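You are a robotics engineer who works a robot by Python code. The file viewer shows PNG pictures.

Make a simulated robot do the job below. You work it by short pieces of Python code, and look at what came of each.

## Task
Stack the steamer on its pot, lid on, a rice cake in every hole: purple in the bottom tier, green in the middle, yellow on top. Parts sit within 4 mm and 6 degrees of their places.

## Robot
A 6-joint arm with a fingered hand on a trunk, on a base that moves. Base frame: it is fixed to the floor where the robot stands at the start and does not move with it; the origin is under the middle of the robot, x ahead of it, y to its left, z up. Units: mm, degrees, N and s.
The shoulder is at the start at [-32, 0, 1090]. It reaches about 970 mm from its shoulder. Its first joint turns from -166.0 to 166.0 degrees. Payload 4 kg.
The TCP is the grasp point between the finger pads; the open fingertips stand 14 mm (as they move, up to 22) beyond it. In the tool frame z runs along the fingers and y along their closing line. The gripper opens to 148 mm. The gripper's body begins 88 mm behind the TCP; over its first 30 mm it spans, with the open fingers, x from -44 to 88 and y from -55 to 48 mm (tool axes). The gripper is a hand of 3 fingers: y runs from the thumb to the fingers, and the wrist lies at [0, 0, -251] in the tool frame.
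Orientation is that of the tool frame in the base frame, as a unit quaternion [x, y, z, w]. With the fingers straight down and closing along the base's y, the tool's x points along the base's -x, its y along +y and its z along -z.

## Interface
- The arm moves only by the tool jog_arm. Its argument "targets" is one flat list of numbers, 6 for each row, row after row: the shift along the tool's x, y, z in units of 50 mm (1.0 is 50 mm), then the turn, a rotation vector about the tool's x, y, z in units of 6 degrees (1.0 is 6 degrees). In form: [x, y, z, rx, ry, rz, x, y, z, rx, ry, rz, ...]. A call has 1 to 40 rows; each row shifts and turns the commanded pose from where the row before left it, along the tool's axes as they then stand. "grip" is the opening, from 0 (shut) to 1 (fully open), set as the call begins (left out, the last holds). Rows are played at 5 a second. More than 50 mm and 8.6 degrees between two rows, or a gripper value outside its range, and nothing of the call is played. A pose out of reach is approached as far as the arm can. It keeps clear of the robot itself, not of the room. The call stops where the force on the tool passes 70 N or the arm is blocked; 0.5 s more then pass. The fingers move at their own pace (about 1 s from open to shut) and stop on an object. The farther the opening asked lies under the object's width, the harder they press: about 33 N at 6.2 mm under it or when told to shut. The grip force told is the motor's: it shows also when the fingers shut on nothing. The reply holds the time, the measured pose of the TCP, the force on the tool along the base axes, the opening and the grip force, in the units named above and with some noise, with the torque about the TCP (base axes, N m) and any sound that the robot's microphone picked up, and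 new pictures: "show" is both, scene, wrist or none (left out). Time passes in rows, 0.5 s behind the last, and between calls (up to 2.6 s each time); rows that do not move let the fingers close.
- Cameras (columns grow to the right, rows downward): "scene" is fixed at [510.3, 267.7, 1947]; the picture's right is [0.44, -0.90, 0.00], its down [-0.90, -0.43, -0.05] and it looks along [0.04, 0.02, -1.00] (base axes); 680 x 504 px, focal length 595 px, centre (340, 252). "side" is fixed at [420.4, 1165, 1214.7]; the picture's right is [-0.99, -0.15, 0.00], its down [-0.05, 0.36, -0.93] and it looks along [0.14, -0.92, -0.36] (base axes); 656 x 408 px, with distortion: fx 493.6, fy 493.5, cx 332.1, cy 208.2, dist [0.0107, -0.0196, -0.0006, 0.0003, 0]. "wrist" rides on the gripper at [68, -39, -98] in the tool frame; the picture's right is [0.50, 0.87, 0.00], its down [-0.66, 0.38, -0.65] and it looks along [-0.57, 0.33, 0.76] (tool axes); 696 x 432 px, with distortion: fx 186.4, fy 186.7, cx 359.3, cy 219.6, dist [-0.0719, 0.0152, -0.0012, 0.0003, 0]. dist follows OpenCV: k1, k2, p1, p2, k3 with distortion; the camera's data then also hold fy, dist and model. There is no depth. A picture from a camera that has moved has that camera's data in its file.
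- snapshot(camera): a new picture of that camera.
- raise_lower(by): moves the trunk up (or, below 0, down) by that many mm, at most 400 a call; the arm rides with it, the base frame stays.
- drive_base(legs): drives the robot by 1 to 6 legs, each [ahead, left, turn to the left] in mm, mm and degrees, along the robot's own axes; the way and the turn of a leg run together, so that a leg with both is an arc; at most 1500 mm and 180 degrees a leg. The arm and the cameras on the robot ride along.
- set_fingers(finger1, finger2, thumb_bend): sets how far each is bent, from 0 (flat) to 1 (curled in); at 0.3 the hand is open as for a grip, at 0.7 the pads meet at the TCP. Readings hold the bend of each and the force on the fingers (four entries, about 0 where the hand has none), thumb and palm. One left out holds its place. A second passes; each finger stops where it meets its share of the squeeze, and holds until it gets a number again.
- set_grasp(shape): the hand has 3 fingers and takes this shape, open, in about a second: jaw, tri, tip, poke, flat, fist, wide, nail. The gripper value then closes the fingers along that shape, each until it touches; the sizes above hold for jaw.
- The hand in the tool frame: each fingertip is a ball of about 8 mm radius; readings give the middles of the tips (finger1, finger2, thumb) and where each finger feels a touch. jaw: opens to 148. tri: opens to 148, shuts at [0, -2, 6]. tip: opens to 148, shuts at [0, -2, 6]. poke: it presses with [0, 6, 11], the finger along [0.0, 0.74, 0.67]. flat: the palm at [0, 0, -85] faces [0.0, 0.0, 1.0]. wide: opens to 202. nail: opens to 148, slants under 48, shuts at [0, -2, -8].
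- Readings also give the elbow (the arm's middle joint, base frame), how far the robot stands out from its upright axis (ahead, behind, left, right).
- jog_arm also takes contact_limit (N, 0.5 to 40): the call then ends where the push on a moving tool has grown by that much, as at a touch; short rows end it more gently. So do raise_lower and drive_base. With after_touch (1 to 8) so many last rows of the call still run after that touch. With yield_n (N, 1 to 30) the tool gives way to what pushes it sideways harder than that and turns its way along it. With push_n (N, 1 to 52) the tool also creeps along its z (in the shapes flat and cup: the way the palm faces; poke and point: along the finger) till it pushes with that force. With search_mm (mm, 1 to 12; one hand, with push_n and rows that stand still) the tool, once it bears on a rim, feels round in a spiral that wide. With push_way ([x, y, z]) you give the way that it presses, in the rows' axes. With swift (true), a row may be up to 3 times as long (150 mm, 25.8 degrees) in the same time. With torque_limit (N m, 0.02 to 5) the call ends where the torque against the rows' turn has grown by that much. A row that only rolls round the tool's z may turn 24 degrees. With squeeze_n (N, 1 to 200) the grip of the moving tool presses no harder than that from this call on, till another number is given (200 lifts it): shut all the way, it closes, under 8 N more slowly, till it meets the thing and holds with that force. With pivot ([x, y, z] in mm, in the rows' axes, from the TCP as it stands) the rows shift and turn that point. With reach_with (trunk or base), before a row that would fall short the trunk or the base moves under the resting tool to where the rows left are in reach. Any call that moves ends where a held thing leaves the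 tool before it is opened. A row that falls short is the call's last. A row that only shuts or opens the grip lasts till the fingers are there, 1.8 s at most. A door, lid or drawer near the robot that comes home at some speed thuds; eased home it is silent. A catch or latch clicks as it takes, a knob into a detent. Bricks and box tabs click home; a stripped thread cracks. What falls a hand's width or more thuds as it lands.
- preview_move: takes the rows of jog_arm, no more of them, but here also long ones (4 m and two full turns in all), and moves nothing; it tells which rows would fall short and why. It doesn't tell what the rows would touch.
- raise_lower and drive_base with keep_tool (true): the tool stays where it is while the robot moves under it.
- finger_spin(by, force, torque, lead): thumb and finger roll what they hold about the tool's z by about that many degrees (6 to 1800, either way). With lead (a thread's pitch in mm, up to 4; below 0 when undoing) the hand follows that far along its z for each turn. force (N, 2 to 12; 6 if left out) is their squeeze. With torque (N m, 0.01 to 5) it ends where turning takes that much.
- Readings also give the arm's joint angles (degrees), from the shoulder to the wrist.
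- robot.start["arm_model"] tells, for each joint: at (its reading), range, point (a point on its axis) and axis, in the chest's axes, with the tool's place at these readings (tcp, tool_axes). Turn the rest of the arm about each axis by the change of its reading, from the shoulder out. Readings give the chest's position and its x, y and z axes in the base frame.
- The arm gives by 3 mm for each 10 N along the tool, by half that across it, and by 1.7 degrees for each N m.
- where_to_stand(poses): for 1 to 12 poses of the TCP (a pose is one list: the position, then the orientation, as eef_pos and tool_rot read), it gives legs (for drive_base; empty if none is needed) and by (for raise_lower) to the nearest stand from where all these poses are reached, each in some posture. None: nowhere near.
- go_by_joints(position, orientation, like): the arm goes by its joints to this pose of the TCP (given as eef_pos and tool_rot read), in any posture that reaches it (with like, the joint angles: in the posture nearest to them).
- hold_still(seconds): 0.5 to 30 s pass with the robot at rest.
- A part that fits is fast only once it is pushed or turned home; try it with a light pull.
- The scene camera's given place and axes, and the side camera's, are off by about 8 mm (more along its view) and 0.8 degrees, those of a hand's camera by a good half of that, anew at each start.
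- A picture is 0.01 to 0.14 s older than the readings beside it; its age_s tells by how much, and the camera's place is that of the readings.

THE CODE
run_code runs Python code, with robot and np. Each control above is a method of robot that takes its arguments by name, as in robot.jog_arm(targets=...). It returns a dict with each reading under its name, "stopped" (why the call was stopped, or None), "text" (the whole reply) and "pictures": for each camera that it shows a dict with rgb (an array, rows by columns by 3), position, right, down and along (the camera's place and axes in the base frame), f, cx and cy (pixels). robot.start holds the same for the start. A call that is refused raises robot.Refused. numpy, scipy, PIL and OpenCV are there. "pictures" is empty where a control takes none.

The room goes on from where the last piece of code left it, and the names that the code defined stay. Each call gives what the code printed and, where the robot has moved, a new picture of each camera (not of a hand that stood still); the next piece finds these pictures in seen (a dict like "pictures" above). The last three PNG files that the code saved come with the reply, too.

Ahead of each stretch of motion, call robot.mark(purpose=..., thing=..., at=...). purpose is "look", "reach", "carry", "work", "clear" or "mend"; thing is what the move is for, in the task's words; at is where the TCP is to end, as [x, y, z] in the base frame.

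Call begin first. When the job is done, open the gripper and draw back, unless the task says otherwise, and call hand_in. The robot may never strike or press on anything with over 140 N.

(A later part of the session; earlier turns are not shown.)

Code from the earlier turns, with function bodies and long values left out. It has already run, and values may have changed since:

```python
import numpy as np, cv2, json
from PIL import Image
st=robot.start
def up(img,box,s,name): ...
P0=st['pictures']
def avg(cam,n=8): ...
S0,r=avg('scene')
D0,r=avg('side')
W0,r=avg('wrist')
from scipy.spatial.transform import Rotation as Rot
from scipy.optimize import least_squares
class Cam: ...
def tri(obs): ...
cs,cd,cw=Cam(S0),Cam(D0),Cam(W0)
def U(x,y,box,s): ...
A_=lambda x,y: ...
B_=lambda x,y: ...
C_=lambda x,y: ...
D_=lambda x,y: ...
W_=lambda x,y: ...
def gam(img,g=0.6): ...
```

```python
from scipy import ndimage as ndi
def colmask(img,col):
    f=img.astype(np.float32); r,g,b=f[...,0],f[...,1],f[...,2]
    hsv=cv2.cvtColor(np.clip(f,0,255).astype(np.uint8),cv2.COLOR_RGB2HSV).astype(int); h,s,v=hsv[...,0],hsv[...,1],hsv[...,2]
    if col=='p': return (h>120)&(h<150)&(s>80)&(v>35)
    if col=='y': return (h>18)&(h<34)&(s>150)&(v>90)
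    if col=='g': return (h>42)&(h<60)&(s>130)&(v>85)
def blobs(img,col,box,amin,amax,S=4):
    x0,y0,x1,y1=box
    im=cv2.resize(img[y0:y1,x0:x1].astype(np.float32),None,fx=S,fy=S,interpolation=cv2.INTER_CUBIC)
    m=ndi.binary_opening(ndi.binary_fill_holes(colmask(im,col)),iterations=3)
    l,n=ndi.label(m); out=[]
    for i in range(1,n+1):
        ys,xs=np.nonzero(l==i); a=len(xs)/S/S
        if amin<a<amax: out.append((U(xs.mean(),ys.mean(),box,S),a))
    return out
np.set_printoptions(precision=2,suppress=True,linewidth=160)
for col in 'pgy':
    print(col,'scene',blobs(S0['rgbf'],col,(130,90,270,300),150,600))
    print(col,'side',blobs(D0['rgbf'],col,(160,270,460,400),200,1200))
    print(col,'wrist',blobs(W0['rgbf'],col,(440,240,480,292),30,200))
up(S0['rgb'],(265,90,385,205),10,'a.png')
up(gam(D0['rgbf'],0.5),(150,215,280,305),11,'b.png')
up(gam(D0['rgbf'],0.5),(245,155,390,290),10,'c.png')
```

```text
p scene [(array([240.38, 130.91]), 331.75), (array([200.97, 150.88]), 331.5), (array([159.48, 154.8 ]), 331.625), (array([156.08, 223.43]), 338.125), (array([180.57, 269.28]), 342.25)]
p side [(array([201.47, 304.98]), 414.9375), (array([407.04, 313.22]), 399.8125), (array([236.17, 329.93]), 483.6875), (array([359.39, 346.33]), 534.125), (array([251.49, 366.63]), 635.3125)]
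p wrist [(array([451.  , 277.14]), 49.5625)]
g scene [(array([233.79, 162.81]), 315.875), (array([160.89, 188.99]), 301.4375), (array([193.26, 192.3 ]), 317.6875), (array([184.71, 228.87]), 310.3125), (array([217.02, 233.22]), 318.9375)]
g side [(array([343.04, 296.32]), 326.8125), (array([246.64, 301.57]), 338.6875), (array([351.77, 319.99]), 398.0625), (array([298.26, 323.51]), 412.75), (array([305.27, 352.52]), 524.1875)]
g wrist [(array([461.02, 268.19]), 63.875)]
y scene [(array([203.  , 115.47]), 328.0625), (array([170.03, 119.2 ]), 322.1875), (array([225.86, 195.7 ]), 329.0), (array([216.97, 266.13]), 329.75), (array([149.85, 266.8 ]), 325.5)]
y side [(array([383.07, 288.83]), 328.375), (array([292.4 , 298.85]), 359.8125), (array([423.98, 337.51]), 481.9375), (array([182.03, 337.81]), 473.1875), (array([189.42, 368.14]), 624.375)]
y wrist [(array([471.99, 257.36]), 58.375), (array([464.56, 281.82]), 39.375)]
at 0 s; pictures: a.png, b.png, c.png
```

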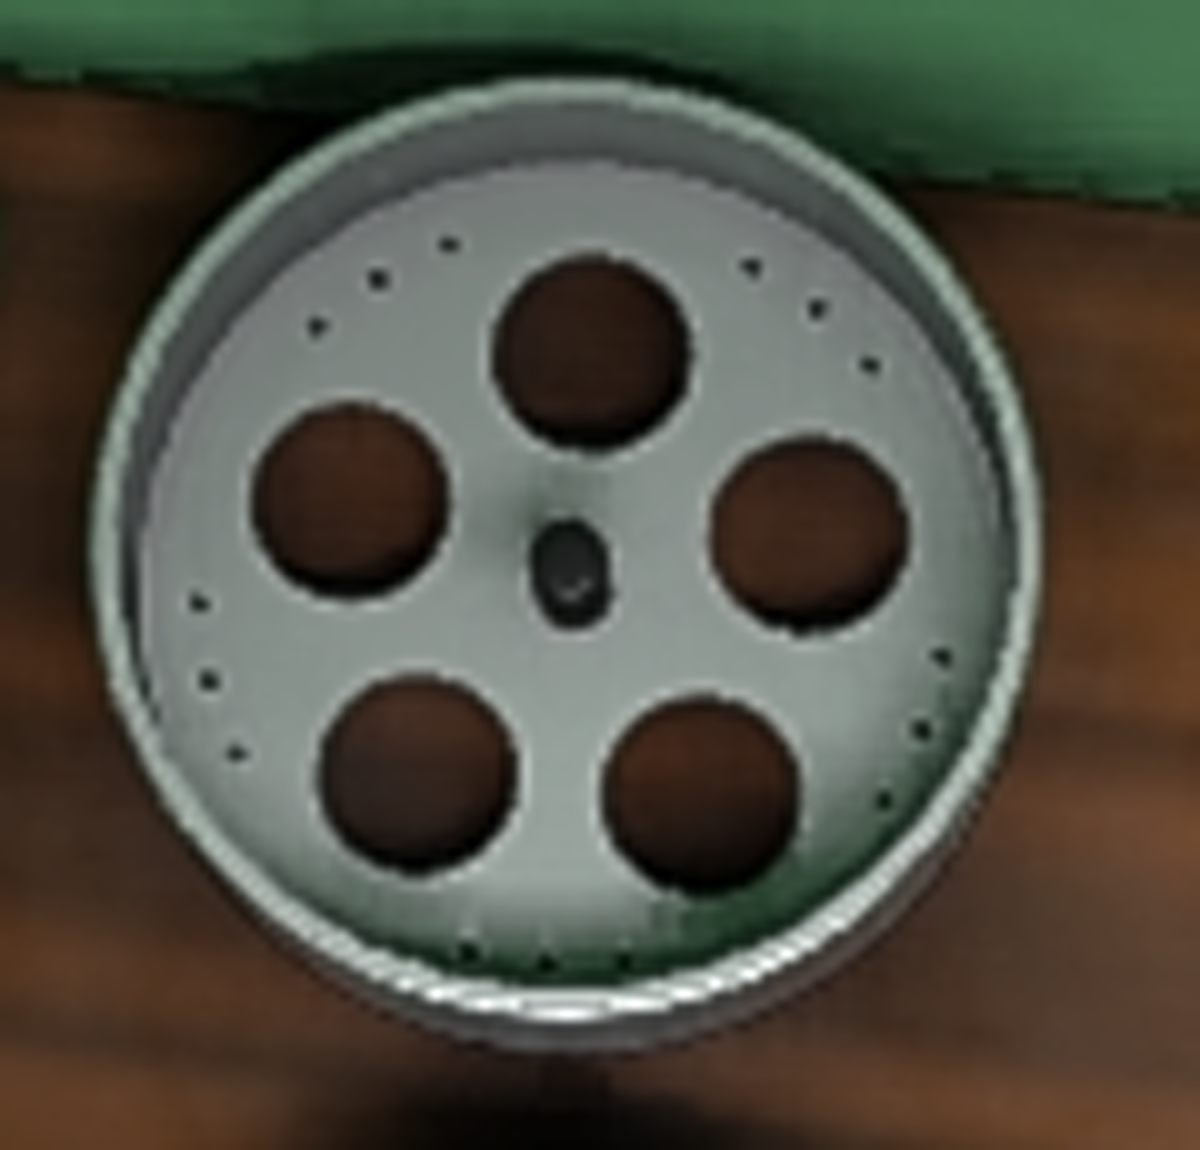

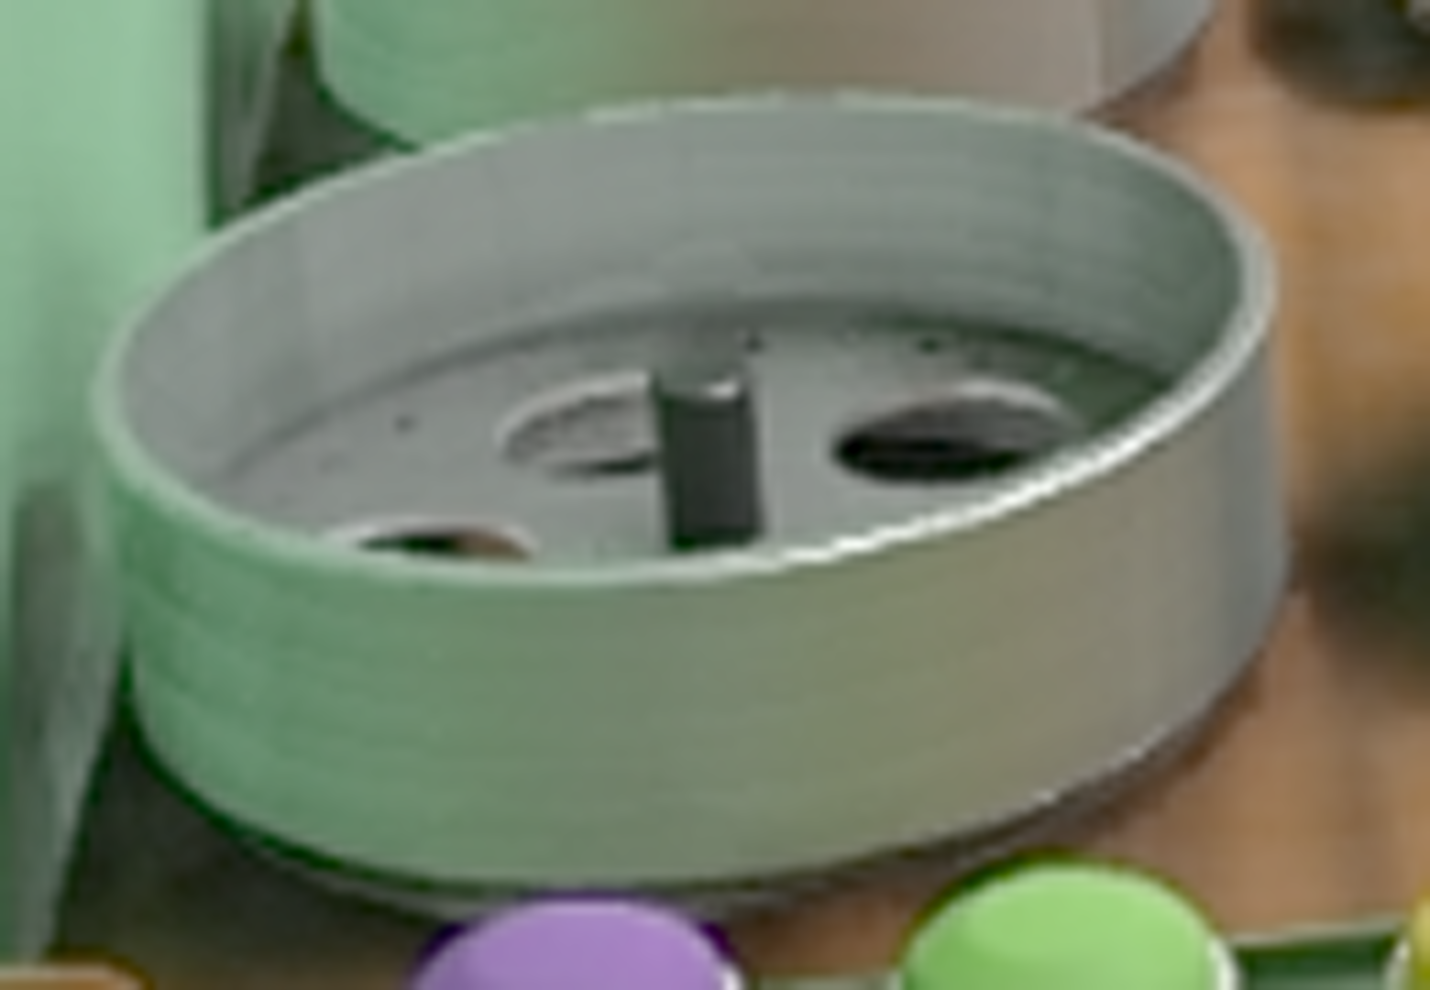

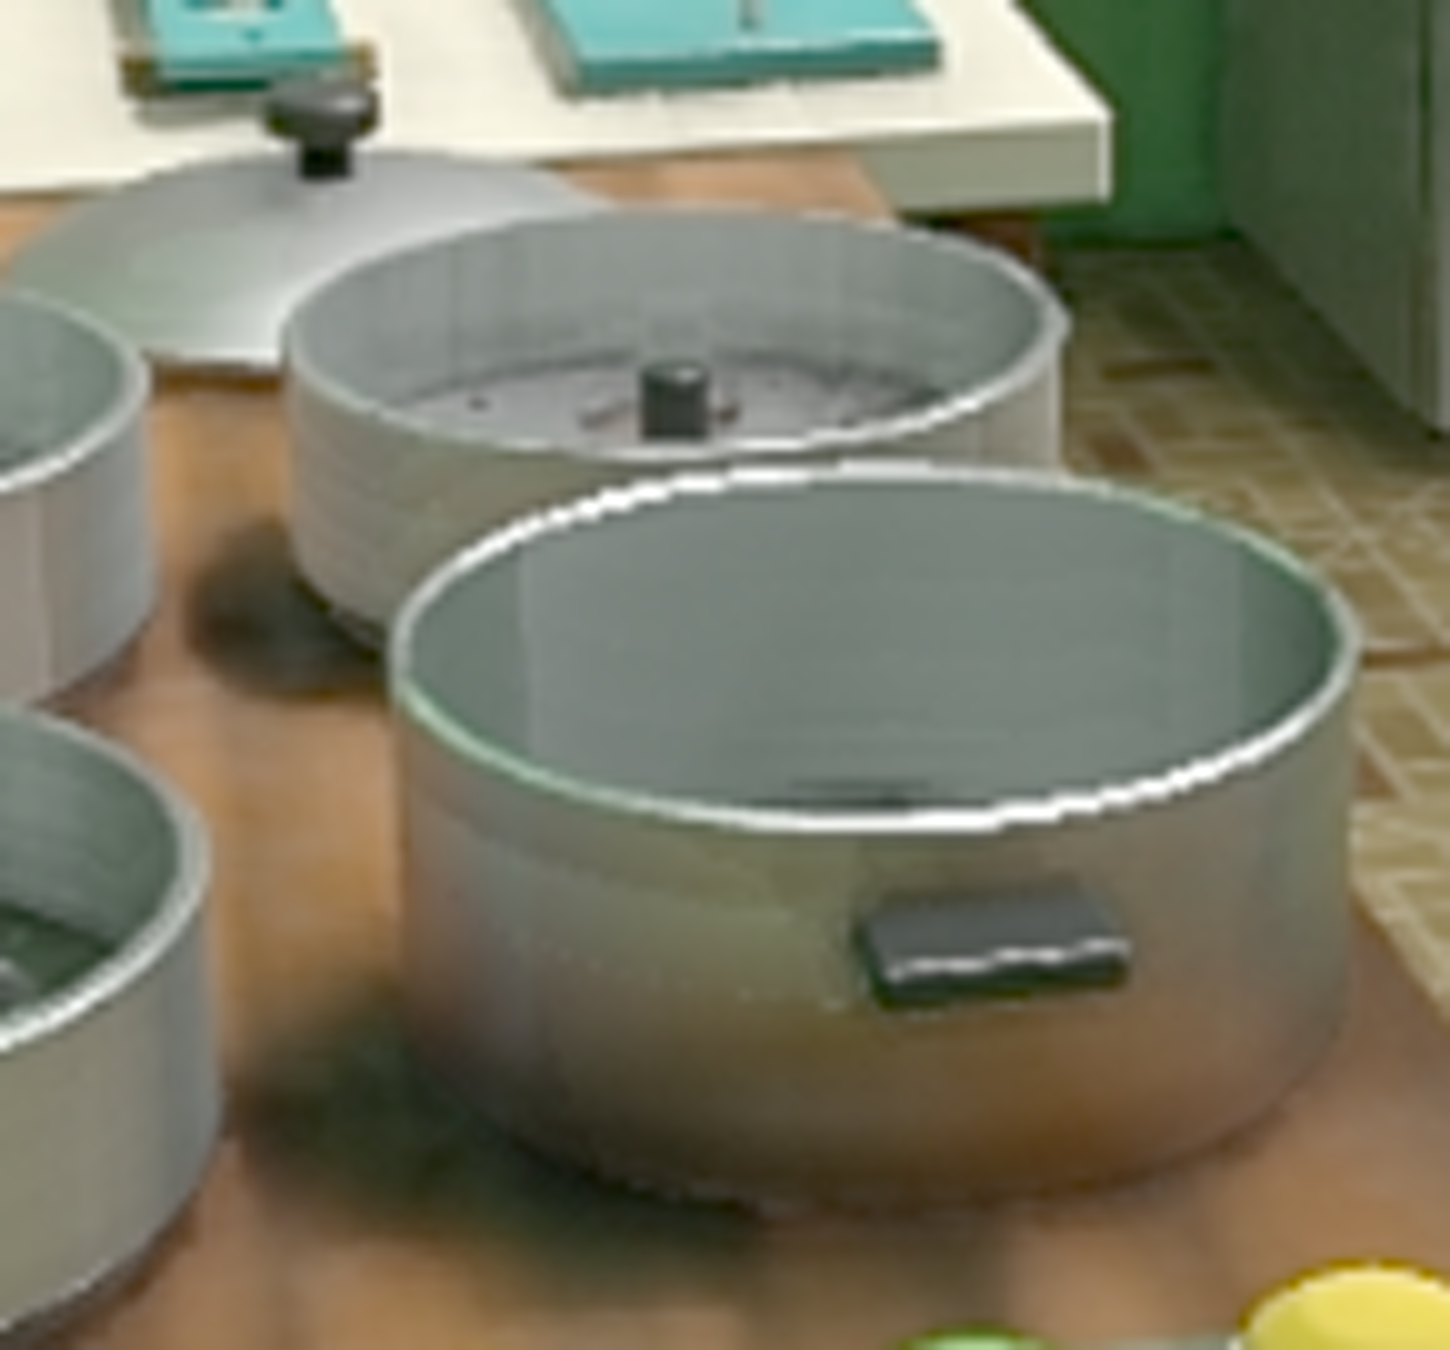

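```python
def Tpose(r):
    return np.array(r['eef_pos'],float),Rot.from_quat(r['tool_rot']).as_matrix()
par={};pri={}
def addp(n,v,s=None):
    par[n]=float(v)
    if s: pri[n]=(float(v),s)
for c,(sp,sz,sr) in dict(s=(7,12,0.7),d=(7,12,0.7),w=(4,6,0.45)).items():
    for i,sg in enumerate([sp,sp,sz,sr,sr,sr]): addp(f'{c}{i}',0,sg)
    addp(f'{c}f',0,0.3)
def getcam(p,kind,q):
    c=Cam(p,[q[f'{kind}{i}'] for i in range(6)]); k=1+q[kind+'f']/100; c.fx*=k; c.fy*=k; return c
for n,(x,y) in dict(A=(733,412),B=(814,165),C=(618,88),P=(539,309),L=(750,-100)).items():
    addp(n+'x',x);addp(n+'y',y)
for n,v in dict(zrim=843,zfl=800,zpost=831,rrim=86,rring=45,rhole=18.5,zpot=862,rpot=86,zknob=842,zlid=795,rlid=88,zcake=822,dzcake=0).items(): addp(n,v,30)
pri['dzcake']=(0,1.5)
holes_px={'A':[A_(857,221),A_(760,280),A_(788,389),A_(900,398),A_(944,294)],
 'B':[B_(274,212),B_(204,302),B_(268,396),B_(377,366),B_(380,252)],
 'C':[B_(317,650),B_(203,664),B_(183,777),B_(286,832),B_(368,752)]}
for n,h in holes_px.items():
    X=cs.atz(np.array(h),800); d=X[0]-X.mean(0); addp(n+'a',np.degrees(np.arctan2(d[1],d[0])))
    print(n,X.mean(0),np.degrees(np.arctan2((X-X.mean(0))[:,1],(X-X.mean(0))[:,0])),np.linalg.norm(X-X.mean(0),axis=1))
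def holeXY(q,n,i):
    a=np.radians(q[n+'a']+72*i); return np.array([q[n+'x']+q['rring']*np.cos(a),q[n+'y']+q['rring']*np.sin(a)])
cakes={}
for col in 'pgy':
    sb=blobs(S0['rgbf'],col,(130,90,270,300),150,600); db=blobs(D0['rgbf'],col,(160,270,460,400),200,1200)
    for i,(uv,a) in enumerate(sb):
        X=cs.atz(uv,821); pr=cd.proj(X); j=np.argmin([np.linalg.norm(pr-u) for u,_ in db])
        cakes[f'{col}{i}']=dict(s=uv,d=db[j][0]); addp(f'{col}{i}x',X[0]); addp(f'{col}{i}y',X[1])
views={'s0':(S0,'s'),'d0':(D0,'d'),'w0':(W0,'w')}
pts=[]  # (view, fn(q)->X, uv, sigma)
for n,c in cakes.items():
    pts.append(('s0',lambda q,n=n:[q[n+'x'],q[n+'y'],q['zcake']],c['s'],0.3,n))
    if not(n in('y0','y1')): pts.append(('d0',lambda q,n=n:[q[n+'x'],q[n+'y'],q['zcake']+q['dzcake']],c['d'],0.5,n))
for n,h in holes_px.items():
    for i,uv in enumerate(h): pts.append(('s0',lambda q,n=n,i=i:[*holeXY(q,n,i),q['zfl']],uv,0.3,'h'+n))
for n,uv in dict(A=D_(383,597),B=D_(416,298),C=D_(975,252)).items():
    pts.append(('d0',lambda q,n=n:[q[n+'x'],q[n+'y'],q['zpost']],uv,0.6,'post'+n))
pts.append(('s0',lambda q:[q['Lx'],q['Ly'],q['zknob']],B_(772,660),0.5,'knob'))
pts.append(('d0',lambda q:[q['Lx'],q['Ly'],q['zknob']],D_(762,88),0.7,'knob'))
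pts.append(('w0',lambda q:[q['Lx'],q['Ly'],q['zknob']],W_(267,376),0.5,'knob'))
pts.append(('s0',lambda q:[q['Px'],q['Py'],q['zpot']],A_(862,755),0.6,'pot'))
pts.append(('d0',lambda q:[q['Px'],q['Py'],q['zpot']],D_(1095,408),1.5,'pot'))
p0,R0=Tpose(st); tipsT=np.array([[71,41,6],[-71,41,6],[0,-82,6.]]); tipsW=p0+tipsT@R0.T
H_=lambda x,y:U(x,y,(360,0),11); G_=lambda x,y:U(x,y,(400,350),5); V_=lambda x,y:U(x,y,(100,90),3)
for k,uv in enumerate([H_(980,716),H_(231,712),H_(598,668)]): pts.append(('d0',lambda q,k=k:tipsW[k],uv,0.5,'tip'))
for k,uv in [(0,G_(190,640)),(1,G_(410,163))]: pts.append(('s0',lambda q,k=k:tipsW[k],uv,0.5,'tip'))
print(cw.proj(tipsW),V_(1170,188),V_(766,568),V_(358,180))
for k,uv in [(0,V_(1172,190)),(1,V_(766,568)),(2,V_(356,182))]: pts.append(('w0',lambda q,k=k:tipsW[k],uv,1.0,'tip'))
for uv in [W_(537,314),W_(670,308),W_(572,371),W_(647,369)]:
    i=np.argmin([np.linalg.norm(cw.proj([*holeXY(par,'C',i),800])-uv) for i in range(5)])
    pts.append(('w0',lambda q,i=i:[*holeXY(q,'C',i),q['zfl']],uv,0.4,'hC'))
for n,uv in dict(p0=(451.0,277.14),g0=(461.02,268.19)).items():
    pts.append(('w0',lambda q,n=n:[q[n+'x'],q[n+'y'],q['zcake']],np.array(uv),0.6,n))
curves=[] # (view, fn(q)->(x,y,z,r), uvs, sigma, tag)
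def circ_res(c,cr,uvs):
    x,y,z,r=cr; X=c.atz(uvs,z); a=np.arctan2(X[:,1]-y,X[:,0]-x)
    for it in range(2):
        f=lambda a:c.proj(np.stack([x+r*np.cos(a),y+r*np.sin(a),np.full_like(a,z)],-1))
        p=f(a); t=(f(a+1e-3)-p)/1e-3; tn=np.linalg.norm(t,axis=1)
        if it==0: a=a+np.clip(((uvs-p)*t).sum(1)/tn**2,-0.2,0.2)
    t=t/tn[:,None]
    return (uvs-p)[:,0]*t[:,1]-(uvs-p)[:,1]*t[:,0]
extra=[]
def solve(free=None,verbose=True):
    names=[n for n in par if free is None or n in free]
    def res(x,split=False):
        q=dict(par); q.update(zip(names,x)); cams={v:getcam(p,k,q) for v,(p,k) in views.items()}
        for v,c in cams.items():
            if v+'_x' in q: c.pos=c.pos+np.array([q[v+'_x'],q[v+'_y'],q[v+'_z']]); c.R=Rot.from_rotvec(np.radians([q[v+'_a'],q[v+'_b'],q[v+'_c']])).as_matrix()@c.R
        out=[];tags=[]
        for v,fn,uv,sg,tag in pts: out.append((cams[v].proj(fn(q))-uv)/sg); tags.append((v,tag,sg))
        for v,fn,uvs,sg,tag in curves: out.append(circ_res(cams[v],fn(q),uvs)/sg); tags.append((v,tag,sg))
        for fn,sg,tag in extra: out.append(np.atleast_1d(fn(q))/sg); tags.append(('x',tag,sg))
        if split: return out,tags
        out.append(np.array([(q[n]-m)/s for n,(m,s) in pri.items()]))
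        return np.concatenate(out)
    sol=least_squares(res,[par[n] for n in names],loss='soft_l1',f_scale=1.5,x_scale='jac',max_nfev=40)
    par.update(zip(names,sol.x)); J=sol.jac; sd=np.sqrt(np.diag(np.linalg.pinv(J.T@J)))
    if verbose:
        print('cost',sol.cost,len(sol.fun)); print(' '.join(f'{n}={par[n]:.1f}±{s:.1f}' if abs(par[n])>3 else f'{n}={par[n]:.2f}±{s:.2f}' for n,s in zip(names,sd) if '_' not in n))
    return res(sol.x,True)
o,t=solve()
for a,b in zip(o,t):
    if np.abs(a).max()>1.5: print(b,a*b[2])
```

```text
A [724.48 408.84 800.  ] [  21.59   93.6   165.73 -122.82  -50.76] [46.99 47.22 46.55 46.89 47.1 ]
B [806.1  161.97 800.  ] [  41.07  113.69 -174.34 -103.01  -30.19] [47.53 46.93 47.09 47.2  46.86]
C [611.53  85.67 800.  ] [  -2.84   69.52  141.15 -146.13  -74.25] [46.63 47.28 47.25 47.1  47.15]
[[481.01 154.99]
 [359.24 274.52]
 [238.57 154.62]] [489.67 152.33] [355. 279.] [219.   149.67]
cost 17.32062406374733 164
s0=2.94±3.65 s1=2.31±4.10 s2=-4.9±5.1 s3=-0.71±0.25 s4=0.45±0.24 s5=-0.16±0.19 sf=-0.06±0.29 d0=0.96±3.81 d1=-5.5±3.8 d2=29.1±7.3 d3=-0.43±0.17 d4=-0.15±0.19 d5=-0.68±0.15 df=-0.04±0.29 w0=3.3±0.7 w1=-2.54±0.58 w2=11.8±0.6 w3=0.19±0.20 w4=-0.06±0.22 w5=0.52±0.20 wf=-0.08±0.27 Ax=729.6±2.5 Ay=416.9±3.0 Bx=809.0±2.7 By=173.3±2.1 Cx=617.0±1.6 Cy=99.0±1.5 Px=540.8±1.7 Py=317.5±2.3 Lx=744.3±2.4 Ly=-88.0±1.9 zrim=843.0±30.0 zfl=824.2±2.9 zpost=851.1±2.4 rrim=86.0±30.0 rring=46.3±0.3 rhole=18.5±30.0 zpot=877.7±3.5 rpot=86.0±30.0 zknob=857.6±2.7 zlid=795.0±30.0 rlid=88.0±30.0 zcake=839.7±3.0 dzcake=0.29±1.44 Aa=21.3±0.4 Ba=41.2±0.4 Ca=-2.68±0.35 p0x=690.5±2.6 p0y=569.7±3.9 p1x=623.7±2.4 p1y=620.4±4.1 p2x=583.0±2.5 p2y=688.2±4.5 p3x=463.5±2.1 p3y=635.2±4.1 p4x=406.2±1.9 p4y=554.9±3.5 g0x=630.2±2.3 g0y=553.8±3.7 g1x=526.1±2.3 g1y=656.1±4.2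 g2x=546.7±2.2 g2y=598.0±3.9 g3x=477.9±2.0 g3y=581.5±3.7 g4x=496.7±1.9 g4y=523.1±3.3 y0x=686.5±2.8 y0y=647.1±4.4 y1x=653.0±2.8 y1y=700.6±4.7 y2x=567.4±2.1 y2y=539.4±3.5 y3x=441.0±1.7 y3y=495.6±3.1 y4x=385.4±2.1 y4y=608.7±3.8
at 0 s; pictures: none, as the robot has not moved
```

```python
def camv(v,q=None):
    q=par if q is None else q
    p,k=views[v]; c=getcam(p,k,q)
    if v+'_x' in q: c.pos=c.pos+np.array([q[v+'_x'],q[v+'_y'],q[v+'_z']]); c.R=Rot.from_rotvec(np.radians([q[v+'_a'],q[v+'_b'],q[v+'_c']])).as_matrix()@c.R
    return c
def circ(x,y,z,r,n=72,a0=0,a1=360):
    a=np.radians(np.linspace(a0,a1,n,endpoint=False)); return np.stack([x+r*np.cos(a),y+r*np.sin(a),np.full(n,float(z))],-1)
def ball(c,X,r,n=40):
    d=np.array(X)-c.pos; L=np.linalg.norm(d); d/=L; u=np.cross(d,[0.3,0.2,1]);u/=np.linalg.norm(u);v=np.cross(d,u)
    a=np.linspace(0,2*np.pi,n,endpoint=False); rr=r*np.sqrt(1-r*r/L/L)
    return X-d*r*r/L+rr*(np.outer(np.cos(a),u)+np.outer(np.sin(a),v))
def overlay(img,box,s,sets,name=None,g=0.7):
    x0,y0,x1,y1=box
    im=cv2.resize(gam(img[y0:y1,x0:x1],g),None,fx=s,fy=s,interpolation=cv2.INTER_CUBIC)
    for uv,col in sets:
        for u in np.atleast_2d(uv):
            if np.all(np.isfinite(u)) and np.abs(u).max()<3000: cv2.circle(im,(int(round(((u[0]-x0+0.5)*s-0.5)*4)),int(round(((u[1]-y0+0.5)*s-0.5)*4))),5,col,-1,cv2.LINE_AA,2)
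    if name: Image.fromarray(im).save(name)
    return im
RED=(255,0,0);YEL=(255,255,0);CYA=(0,255,255)
c1=camv('w0')
sets=[(cw.proj(ball(cw,t,8)),RED) for t in tipsW]+[(c1.proj(ball(c1,t,8)),YEL) for t in tipsW]
a=overlay(W0['rgbf'],(165,115,265,245),5,sets); b=overlay(W0['rgbf'],(305,230,405,360),5,sets); c=overlay(W0['rgbf'],(455,115,555,245),5,sets)
Image.fromarray(np.hstack([a,b,c])).save('a.png')
c1=camv('d0')
overlay(D0['rgbf'],(360,0,480,85),11,[(cd.proj(ball(cd,t,8)),RED) for t in tipsW]+[(c1.proj(ball(c1,t,8)),YEL) for t in tipsW],'b.png');
```

```text
at 0 s; pictures: a.png, b.png
```

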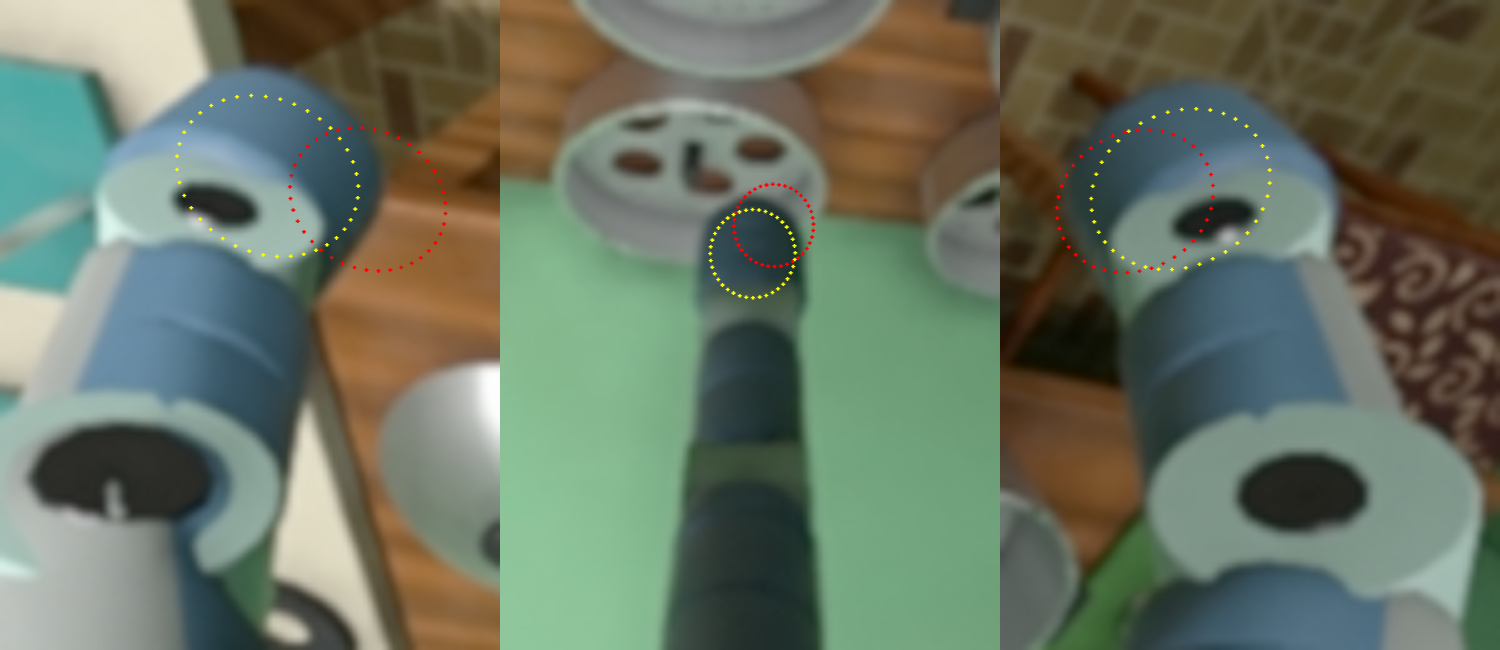

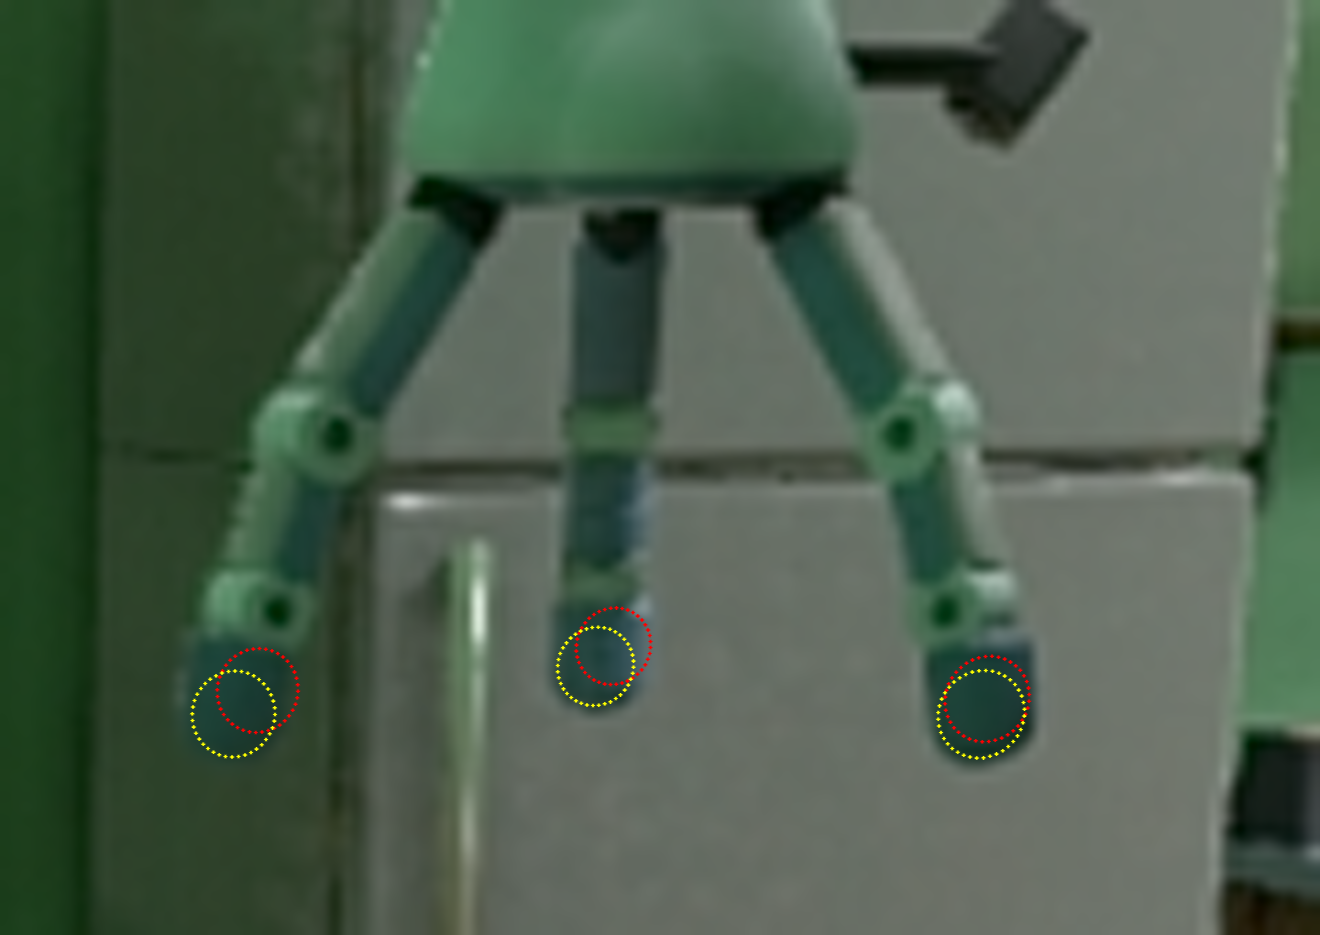

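```python
pts=[(v,f,uv,(4.0 if (v=='w0' and tag=='tip') else sg),tag) for v,f,uv,sg,tag in pts]
o,t=solve()
def gray(p): 
    im=p['rgbf'] if 'rgbf' in p else p['rgb'].astype(np.float32)
    return im.mean(2)
def rect(v,z,x0,x1,y0,y1,step,ch=None):
    c=camv(v); p=views[v][0]
    xs=np.arange(x0,x1,step); ys=np.arange(y0,y1,step); X,Y=np.meshgrid(xs,ys,indexing='ij')
    W=np.stack([X,Y,np.full(X.shape,float(z))],-1); uv=c.proj(W).astype(np.float32)
    cc=(W-c.pos)@c.R.T; bad=(cc[...,2]<10)|(np.hypot(cc[...,0],cc[...,1])>3.0*cc[...,2]); uv[bad]=-100
    im=p['rgbf'] if 'rgbf' in p else p['rgb'].astype(np.float32)
    return cv2.remap(im,uv[...,0],uv[...,1],cv2.INTER_CUBIC)
ims=[rect(v,0,-400,700,-900,900,2.5) for v in('s0','w0','d0')]
Image.fromarray(gam(np.clip(np.vstack(ims),0,255))).save('a.png')
```

```text
cost 16.028913899959807 164
s0=2.46±3.81 s1=1.70±4.15 s2=-4.9±5.1 s3=-0.68±0.25 s4=0.42±0.25 s5=-0.16±0.21 sf=-0.08±0.30 d0=0.90±4.15 d1=-5.4±3.9 d2=29.2±7.4 d3=-0.44±0.17 d4=-0.16±0.21 d5=-0.67±0.16 df=-0.04±0.29 w0=3.2±1.7 w1=-1.41±1.60 w2=10.3±1.9 w3=0.03±0.24 w4=-0.05±0.24 w5=0.46±0.27 wf=-0.02±0.28 Ax=729.7±2.5 Ay=416.8±3.1 Bx=809.0±2.7 By=173.1±2.3 Cx=617.0±1.6 Cy=98.7±1.7 Px=540.8±1.8 Py=317.3±2.4 Lx=744.3±2.5 Ly=-88.6±2.2 zrim=843.0±30.0 zfl=823.8±3.0 zpost=850.9±2.4 rrim=86.0±30.0 rring=46.4±0.3 rhole=18.5±30.0 zpot=877.6±3.6 rpot=86.0±30.0 zknob=857.3±2.8 zlid=795.0±30.0 rlid=88.0±30.0 zcake=839.4±3.0 dzcake=0.36±1.46 Aa=21.3±0.4 Ba=41.2±0.4 Ca=-2.69±0.37 p0x=690.5±2.7 p0y=569.6±4.0 p1x=623.7±2.6 p1y=620.3±4.2 p2x=583.1±2.7 p2y=688.1±4.6 p3x=463.5±2.4 p3y=635.1±4.1 p4x=406.1±2.1 p4y=554.8±3.5 g0x=630.2±2.4 g0y=553.7±3.8 g1x=526.1±2.5 g1y=656.0±4.3 g2x=546.7±2.3 g2y=597.9±3.9 g3x=477.9±2.2 g3y=581.4±3.7 g4x=496.7±2.0 g4y=523.0±3.4 y0x=686.6±2.9 y0y=646.9±4.5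 y1x=653.0±2.9 y1y=700.4±4.8 y2x=567.4±2.2 y2y=539.3±3.6 y3x=441.0±1.9 y3y=495.5±3.2 y4x=385.4±2.3 y4y=608.6±3.8
at 0 s; pictures: a.png
```

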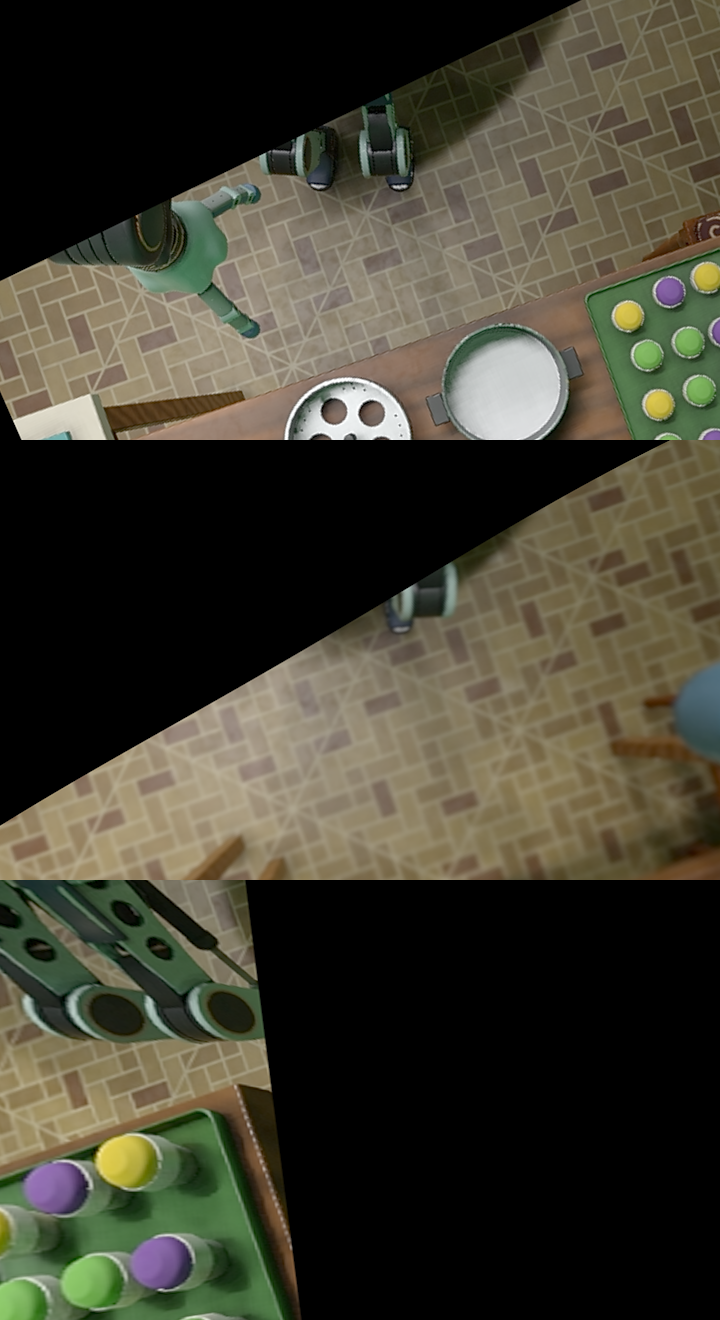

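```python
def hp(im): 
    g=np.log(im.mean(2).clip(1)); return (cv2.GaussianBlur(g,(0,0),1.5)-cv2.GaussianBlur(g,(0,0),7)).astype(np.float32)
def match(v1,v2,z,x0,x1,y0,y1,step=2.5,hw=22,sr=16,thr=0.72,stride=30):
    I1=rect(v1,z,x0,x1,y0,y1,step); I2=rect(v2,z,x0,x1,y0,y1,step); a,b=hp(I1),hp(I2)
    c1,c2=camv(v1),camv(v2); out=[]
    for i in range(hw+sr,a.shape[0]-hw-sr,stride):
        for j in range(hw+sr,a.shape[1]-hw-sr,stride):
            if I1[i-hw-8:i+hw+9,j-hw-8:j+hw+9].sum(2).min()<=0 or I2[i-hw-8:i+hw+9,j-hw-8:j+hw+9].sum(2).min()<=0: continue
            m=cv2.matchTemplate(b[i-hw-sr:i+hw+sr+1,j-hw-sr:j+hw+sr+1],a[i-hw:i+hw+1,j-hw:j+hw+1],cv2.TM_CCOEFF_NORMED)
            k,l=np.unravel_index(m.argmax(),m.shape)
            if m[k,l]<thr or k in(0,2*sr) or l in(0,2*sr): continue
            dk=0.5*(m[k-1,l]-m[k+1,l])/(m[k-1,l]-2*m[k,l]+m[k+1,l]); dl=0.5*(m[k,l-1]-m[k,l+1])/(m[k,l-1]-2*m[k,l]+m[k,l+1])
            X1=np.array([x0+i*step,y0+j*step,z]); X2=X1+np.array([k-sr+dk,l-sr+dl,0])*step
            out.append((c1.proj(X1),c2.proj(X2),X2-X1))
    return out
pairs=[]
def solve(free=None,verbose=True,show=None):
    names=[n for n in par if free is None or n in free]
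    def res(x,split=False):
        q=dict(par); q.update(zip(names,x)); cams={v:camv(v,q) for v in views}
        out=[];tags=[]
        for v,fn,uv,sg,tag in pts: out.append((cams[v].proj(fn(q))-uv)/sg); tags.append((v,tag,sg))
        for v,fn,uvs,sg,tag in curves: out.append(circ_res(cams[v],fn(q),uvs)/sg); tags.append((v,tag,sg))
        for v1,v2,u1,u2,z,sg in pairs: out.append((cams[v2].proj(cams[v1].atz(u1,q[z] if isinstance(z,str) else z))-u2).ravel()/sg); tags.append((v1+v2,'pair',sg))
        for fn,sg,tag in extra: out.append(np.atleast_1d(fn(q))/sg); tags.append(('x',tag,sg))
        if split: return out,tags
        out.append(np.array([(q[n]-m)/s for n,(m,s) in pri.items()]))
        return np.concatenate(out)
    sol=least_squares(res,[par[n] for n in names],loss='soft_l1',f_scale=1.5,x_scale='jac',max_nfev=25,ftol=1e-5)
    par.update(zip(names,sol.x)); J=sol.jac; sd=np.sqrt(np.diag(np.linalg.pinv(J.T@J)))
    if verbose:
        print('cost',round(sol.cost,1),len(sol.fun)); print(' '.join(f'{n}={par[n]:.1f}±{s:.1f}' if abs(par[n])>3 else f'{n}={par[n]:.2f}±{s:.2f}' for n,s in zip(names,sd) if '_' not in n and not(n[0] in 'pgy' and n[1].isdigit())))
    return res(sol.x,True)
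def addpair(v1,v2,z,*a,sg=0.35,**k):
    m=match(v1,v2,z,*a,**k); print(v1,v2,len(m),np.median([x[2] for x in m],0) if m else None)
    if m: pairs.append((v1,v2,np.array([x[0] for x in m]),np.array([x[1] for x in m]),z,sg))
addpair('s0','w0',0,-400,700,-1000,1000)
addpair('s0','d0',0,-100,700,-1300,-200,thr=0.6,stride=15,hw=18)
addpair('w0','d0',0,0,900,-2000,-200,thr=0.6,stride=20,hw=20,sg=0.5)
def samp(im,uv): return ndi.map_coordinates(im,[uv[...,1],uv[...,0]],order=3,mode='nearest',prefilter=True)
def find(v,cr,mode,n=48,w=2.5,a0=0,a1=360,thr=4,im=None,keep=None):
    # mode: 'ridge', +1 (brighter outward), -1 (darker outward), 0 (any, colour)
    c=camv(v); p=views[v][0]; g=gray(p) if im is None else im
    X=circ(*cr,n,a0,a1); uv=c.proj(X); X2=circ(*cr,n,a0+0.1,a1+0.1); t=c.proj(X2)-uv; t/=np.linalg.norm(t,axis=1)[:,None]
    nr=np.stack([t[:,1],-t[:,0]],1); out=c.proj(circ(cr[0],cr[1],cr[2],cr[3]+0.5,n,a0,a1))-uv; nr*=np.sign((nr*out).sum(1))[:,None]
    s=np.arange(-w-2,w+2.01,0.1); grid=uv[:,None,None,:]+nr[:,None,None,:]*s[None,:,None,None]+t[:,None,None,:]*np.array([-1,0,1.])[None,None,:,None]
    if mode==0:
        I=p['rgbf'] if 'rgbf' in p else p['rgb'].astype(np.float32)
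        f=np.sqrt(sum((ndi.gaussian_filter1d(samp(I[...,k],grid).mean(2),5,axis=1,order=1)*10)**2 for k in range(3))/3)
    else:
        pr=samp(g,grid).mean(2)
        f=-ndi.gaussian_filter1d(pr,8,axis=1,order=2)*100 if mode=='ridge' else mode*ndi.gaussian_filter1d(pr,5,axis=1,order=1)*10
    ok=np.abs(s)<=w; f=f[:,ok]; ss=s[ok]; k=f.argmax(1); good=(f.max(1)>thr)&(k>0)&(k<len(ss)-1)
    H,Wd=g.shape; good&=(uv[:,0]>4)&(uv[:,0]<Wd-5)&(uv[:,1]>4)&(uv[:,1]<H-5)
    if keep is not None: good&=keep(X,uv)
    return (uv+nr*ss[k][:,None])[good]
par['zrim']=par['zpost']+12; par['rpot']=par['rrim']=85; par['zlid']=815
o,t=solve()
for a,b in zip(o,t):
    if np.sqrt((a**2).mean())>1.2 or b[1]=='pair': print(b,np.sqrt((a**2).mean())*b[2], a*b[2] if len(a)<3 else '')
```

```text
s0 w0 77 [ 5.39 -0.5   0.  ]
s0 d0 2 [-30.14  38.34   0.  ]
w0 d0 0 None
cost 67.6 322
s0=8.8±2.7 s1=-0.05±2.62 s2=7.3±5.8 s3=-0.52±0.15 s4=0.76±0.17 s5=-0.40±0.21 sf=-1.14±0.39 d0=5.7±4.1 d1=4.7±3.4 d2=15.4±6.7 d3=-1.16±0.15 d4=0.17±0.20 d5=-1.08±0.14 df=2.25±0.56 w0=2.18±0.95 w1=-0.60±1.41 w2=10.2±1.8 w3=-0.54±0.16 w4=-0.22±0.19 w5=-0.11±0.18 wf=-0.00±0.17 Ax=729.6±1.9 Ay=416.3±2.1 Bx=807.9±1.6 By=171.5±1.9 Cx=615.2±1.1 Cy=97.8±1.3 Px=540.0±1.7 Py=316.7±1.8 Lx=741.5±2.0 Ly=-89.7±2.3 zrim=843.0±30.0 zfl=819.4±2.0 zpost=854.5±1.6 rrim=86.0±30.0 rring=46.5±0.2 rhole=18.5±30.0 zpot=879.0±3.2 rpot=86.0±30.0 zknob=854.9±5.2 zlid=795.0±30.0 rlid=88.0±30.0 zcake=838.6±2.2 dzcake=0.22±1.41 Aa=21.0±0.4 Ba=41.0±0.4 Ca=-2.92±0.37
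('d0', 'p2', 0.5) 0.869258192255305 [-0.48 -1.13]
('d0', 'p3', 0.5) 0.6067491525233972 [-0.1  -0.85]
('d0', 'y2', 0.5) 0.6343911148398689 [-0.08  0.89]
('d0', 'postC', 0.6) 0.8047655460429695 [ 1.14 -0.04]
('d0', 'knob', 0.7) 2.7624861681630266 [1.59 3.57]
('w0', 'knob', 0.5) 0.8910053908692583 [-0.41  1.19]
('s0w0', 'pair', 0.35) 0.10726463191305892 
('s0d0', 'pair', 0.35) 1.2099212581858516
at 0 s; pictures: none, as the robot has not moved
```

```python
pairs=pairs[:1]; pairs[0]=pairs[0][:5]+(0.2,)
for n,v in dict(zrim=863,zlid=815,zfl=822,zpost=850,zpot=877,zcake=838,zknob=856).items(): addp(n,v,30)
o,t=solve()
def showmodel(v,box,s,name,q=None):
    q=par; c=camv(v); sets=[]
    for n in 'ABC':
        sets.append((c.proj(circ(q[n+'x'],q[n+'y'],q['zrim'],q['rrim'])),RED))
        sets.append((c.proj(circ(q[n+'x'],q[n+'y'],q['zpost'],7,12)),YEL))
        for i in range(5): sets.append((c.proj(circ(*holeXY(q,n,i),q['zfl'],q['rhole'],24)),CYA))
    sets.append((c.proj(circ(q['Px'],q['Py'],q['zpot'],q['rpot'])),RED))
    sets.append((c.proj(circ(q['Lx'],q['Ly'],q['zlid'],q['rlid'])),RED))
    sets.append((c.proj(circ(q['Lx'],q['Ly'],q['zknob'],16,24)),YEL))
    p=views[v][0]
    overlay(p['rgbf'] if 'rgbf' in p else p['rgb'],box,s,sets,name)
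showmodel('s0',(260,85,620,330),4,'a.png');showmodel('d0',(150,150,400,310),6,'b.png');showmodel('w0',(220,160,500,310),5,'c.png')
```

```text
cost 31.1 318
s0=0.47±2.34 s1=3.8±3.0 s2=-8.5±5.2 s3=-0.89±0.16 s4=0.37±0.13 s5=-0.11±0.21 sf=-0.29±0.29 d0=-0.24±4.05 d1=-3.4±3.2 d2=20.8±4.2 d3=-0.40±0.16 d4=-0.12±0.20 d5=-0.65±0.15 df=-0.11±0.29 w0=1.98±0.84 w1=-1.22±1.28 w2=9.6±1.9 w3=-0.07±0.14 w4=-0.13±0.16 w5=0.27±0.17 wf=0.03±0.12 Ax=732.9±1.8 Ay=420.1±1.9 Bx=813.2±1.5 By=174.1±1.8 Cx=619.4±1.0 Cy=99.1±1.2 Px=542.0±1.6 Py=319.4±1.7 Lx=747.8±1.7 Ly=-90.1±1.8 zrim=863.0±30.0 zfl=820.1±1.7 zpost=848.4±1.6 rrim=86.0±30.0 rring=46.8±0.2 rhole=18.5±30.0 zpot=875.5±3.2 rpot=86.0±30.0 zknob=853.6±2.2 zlid=815.0±30.0 rlid=88.0±30.0 zcake=836.7±2.0 dzcake=0.53±1.42 Aa=21.3±0.4 Ba=41.2±0.4 Ca=-2.67±0.37
at 0 s; pictures: a.png, b.png, c.png
```

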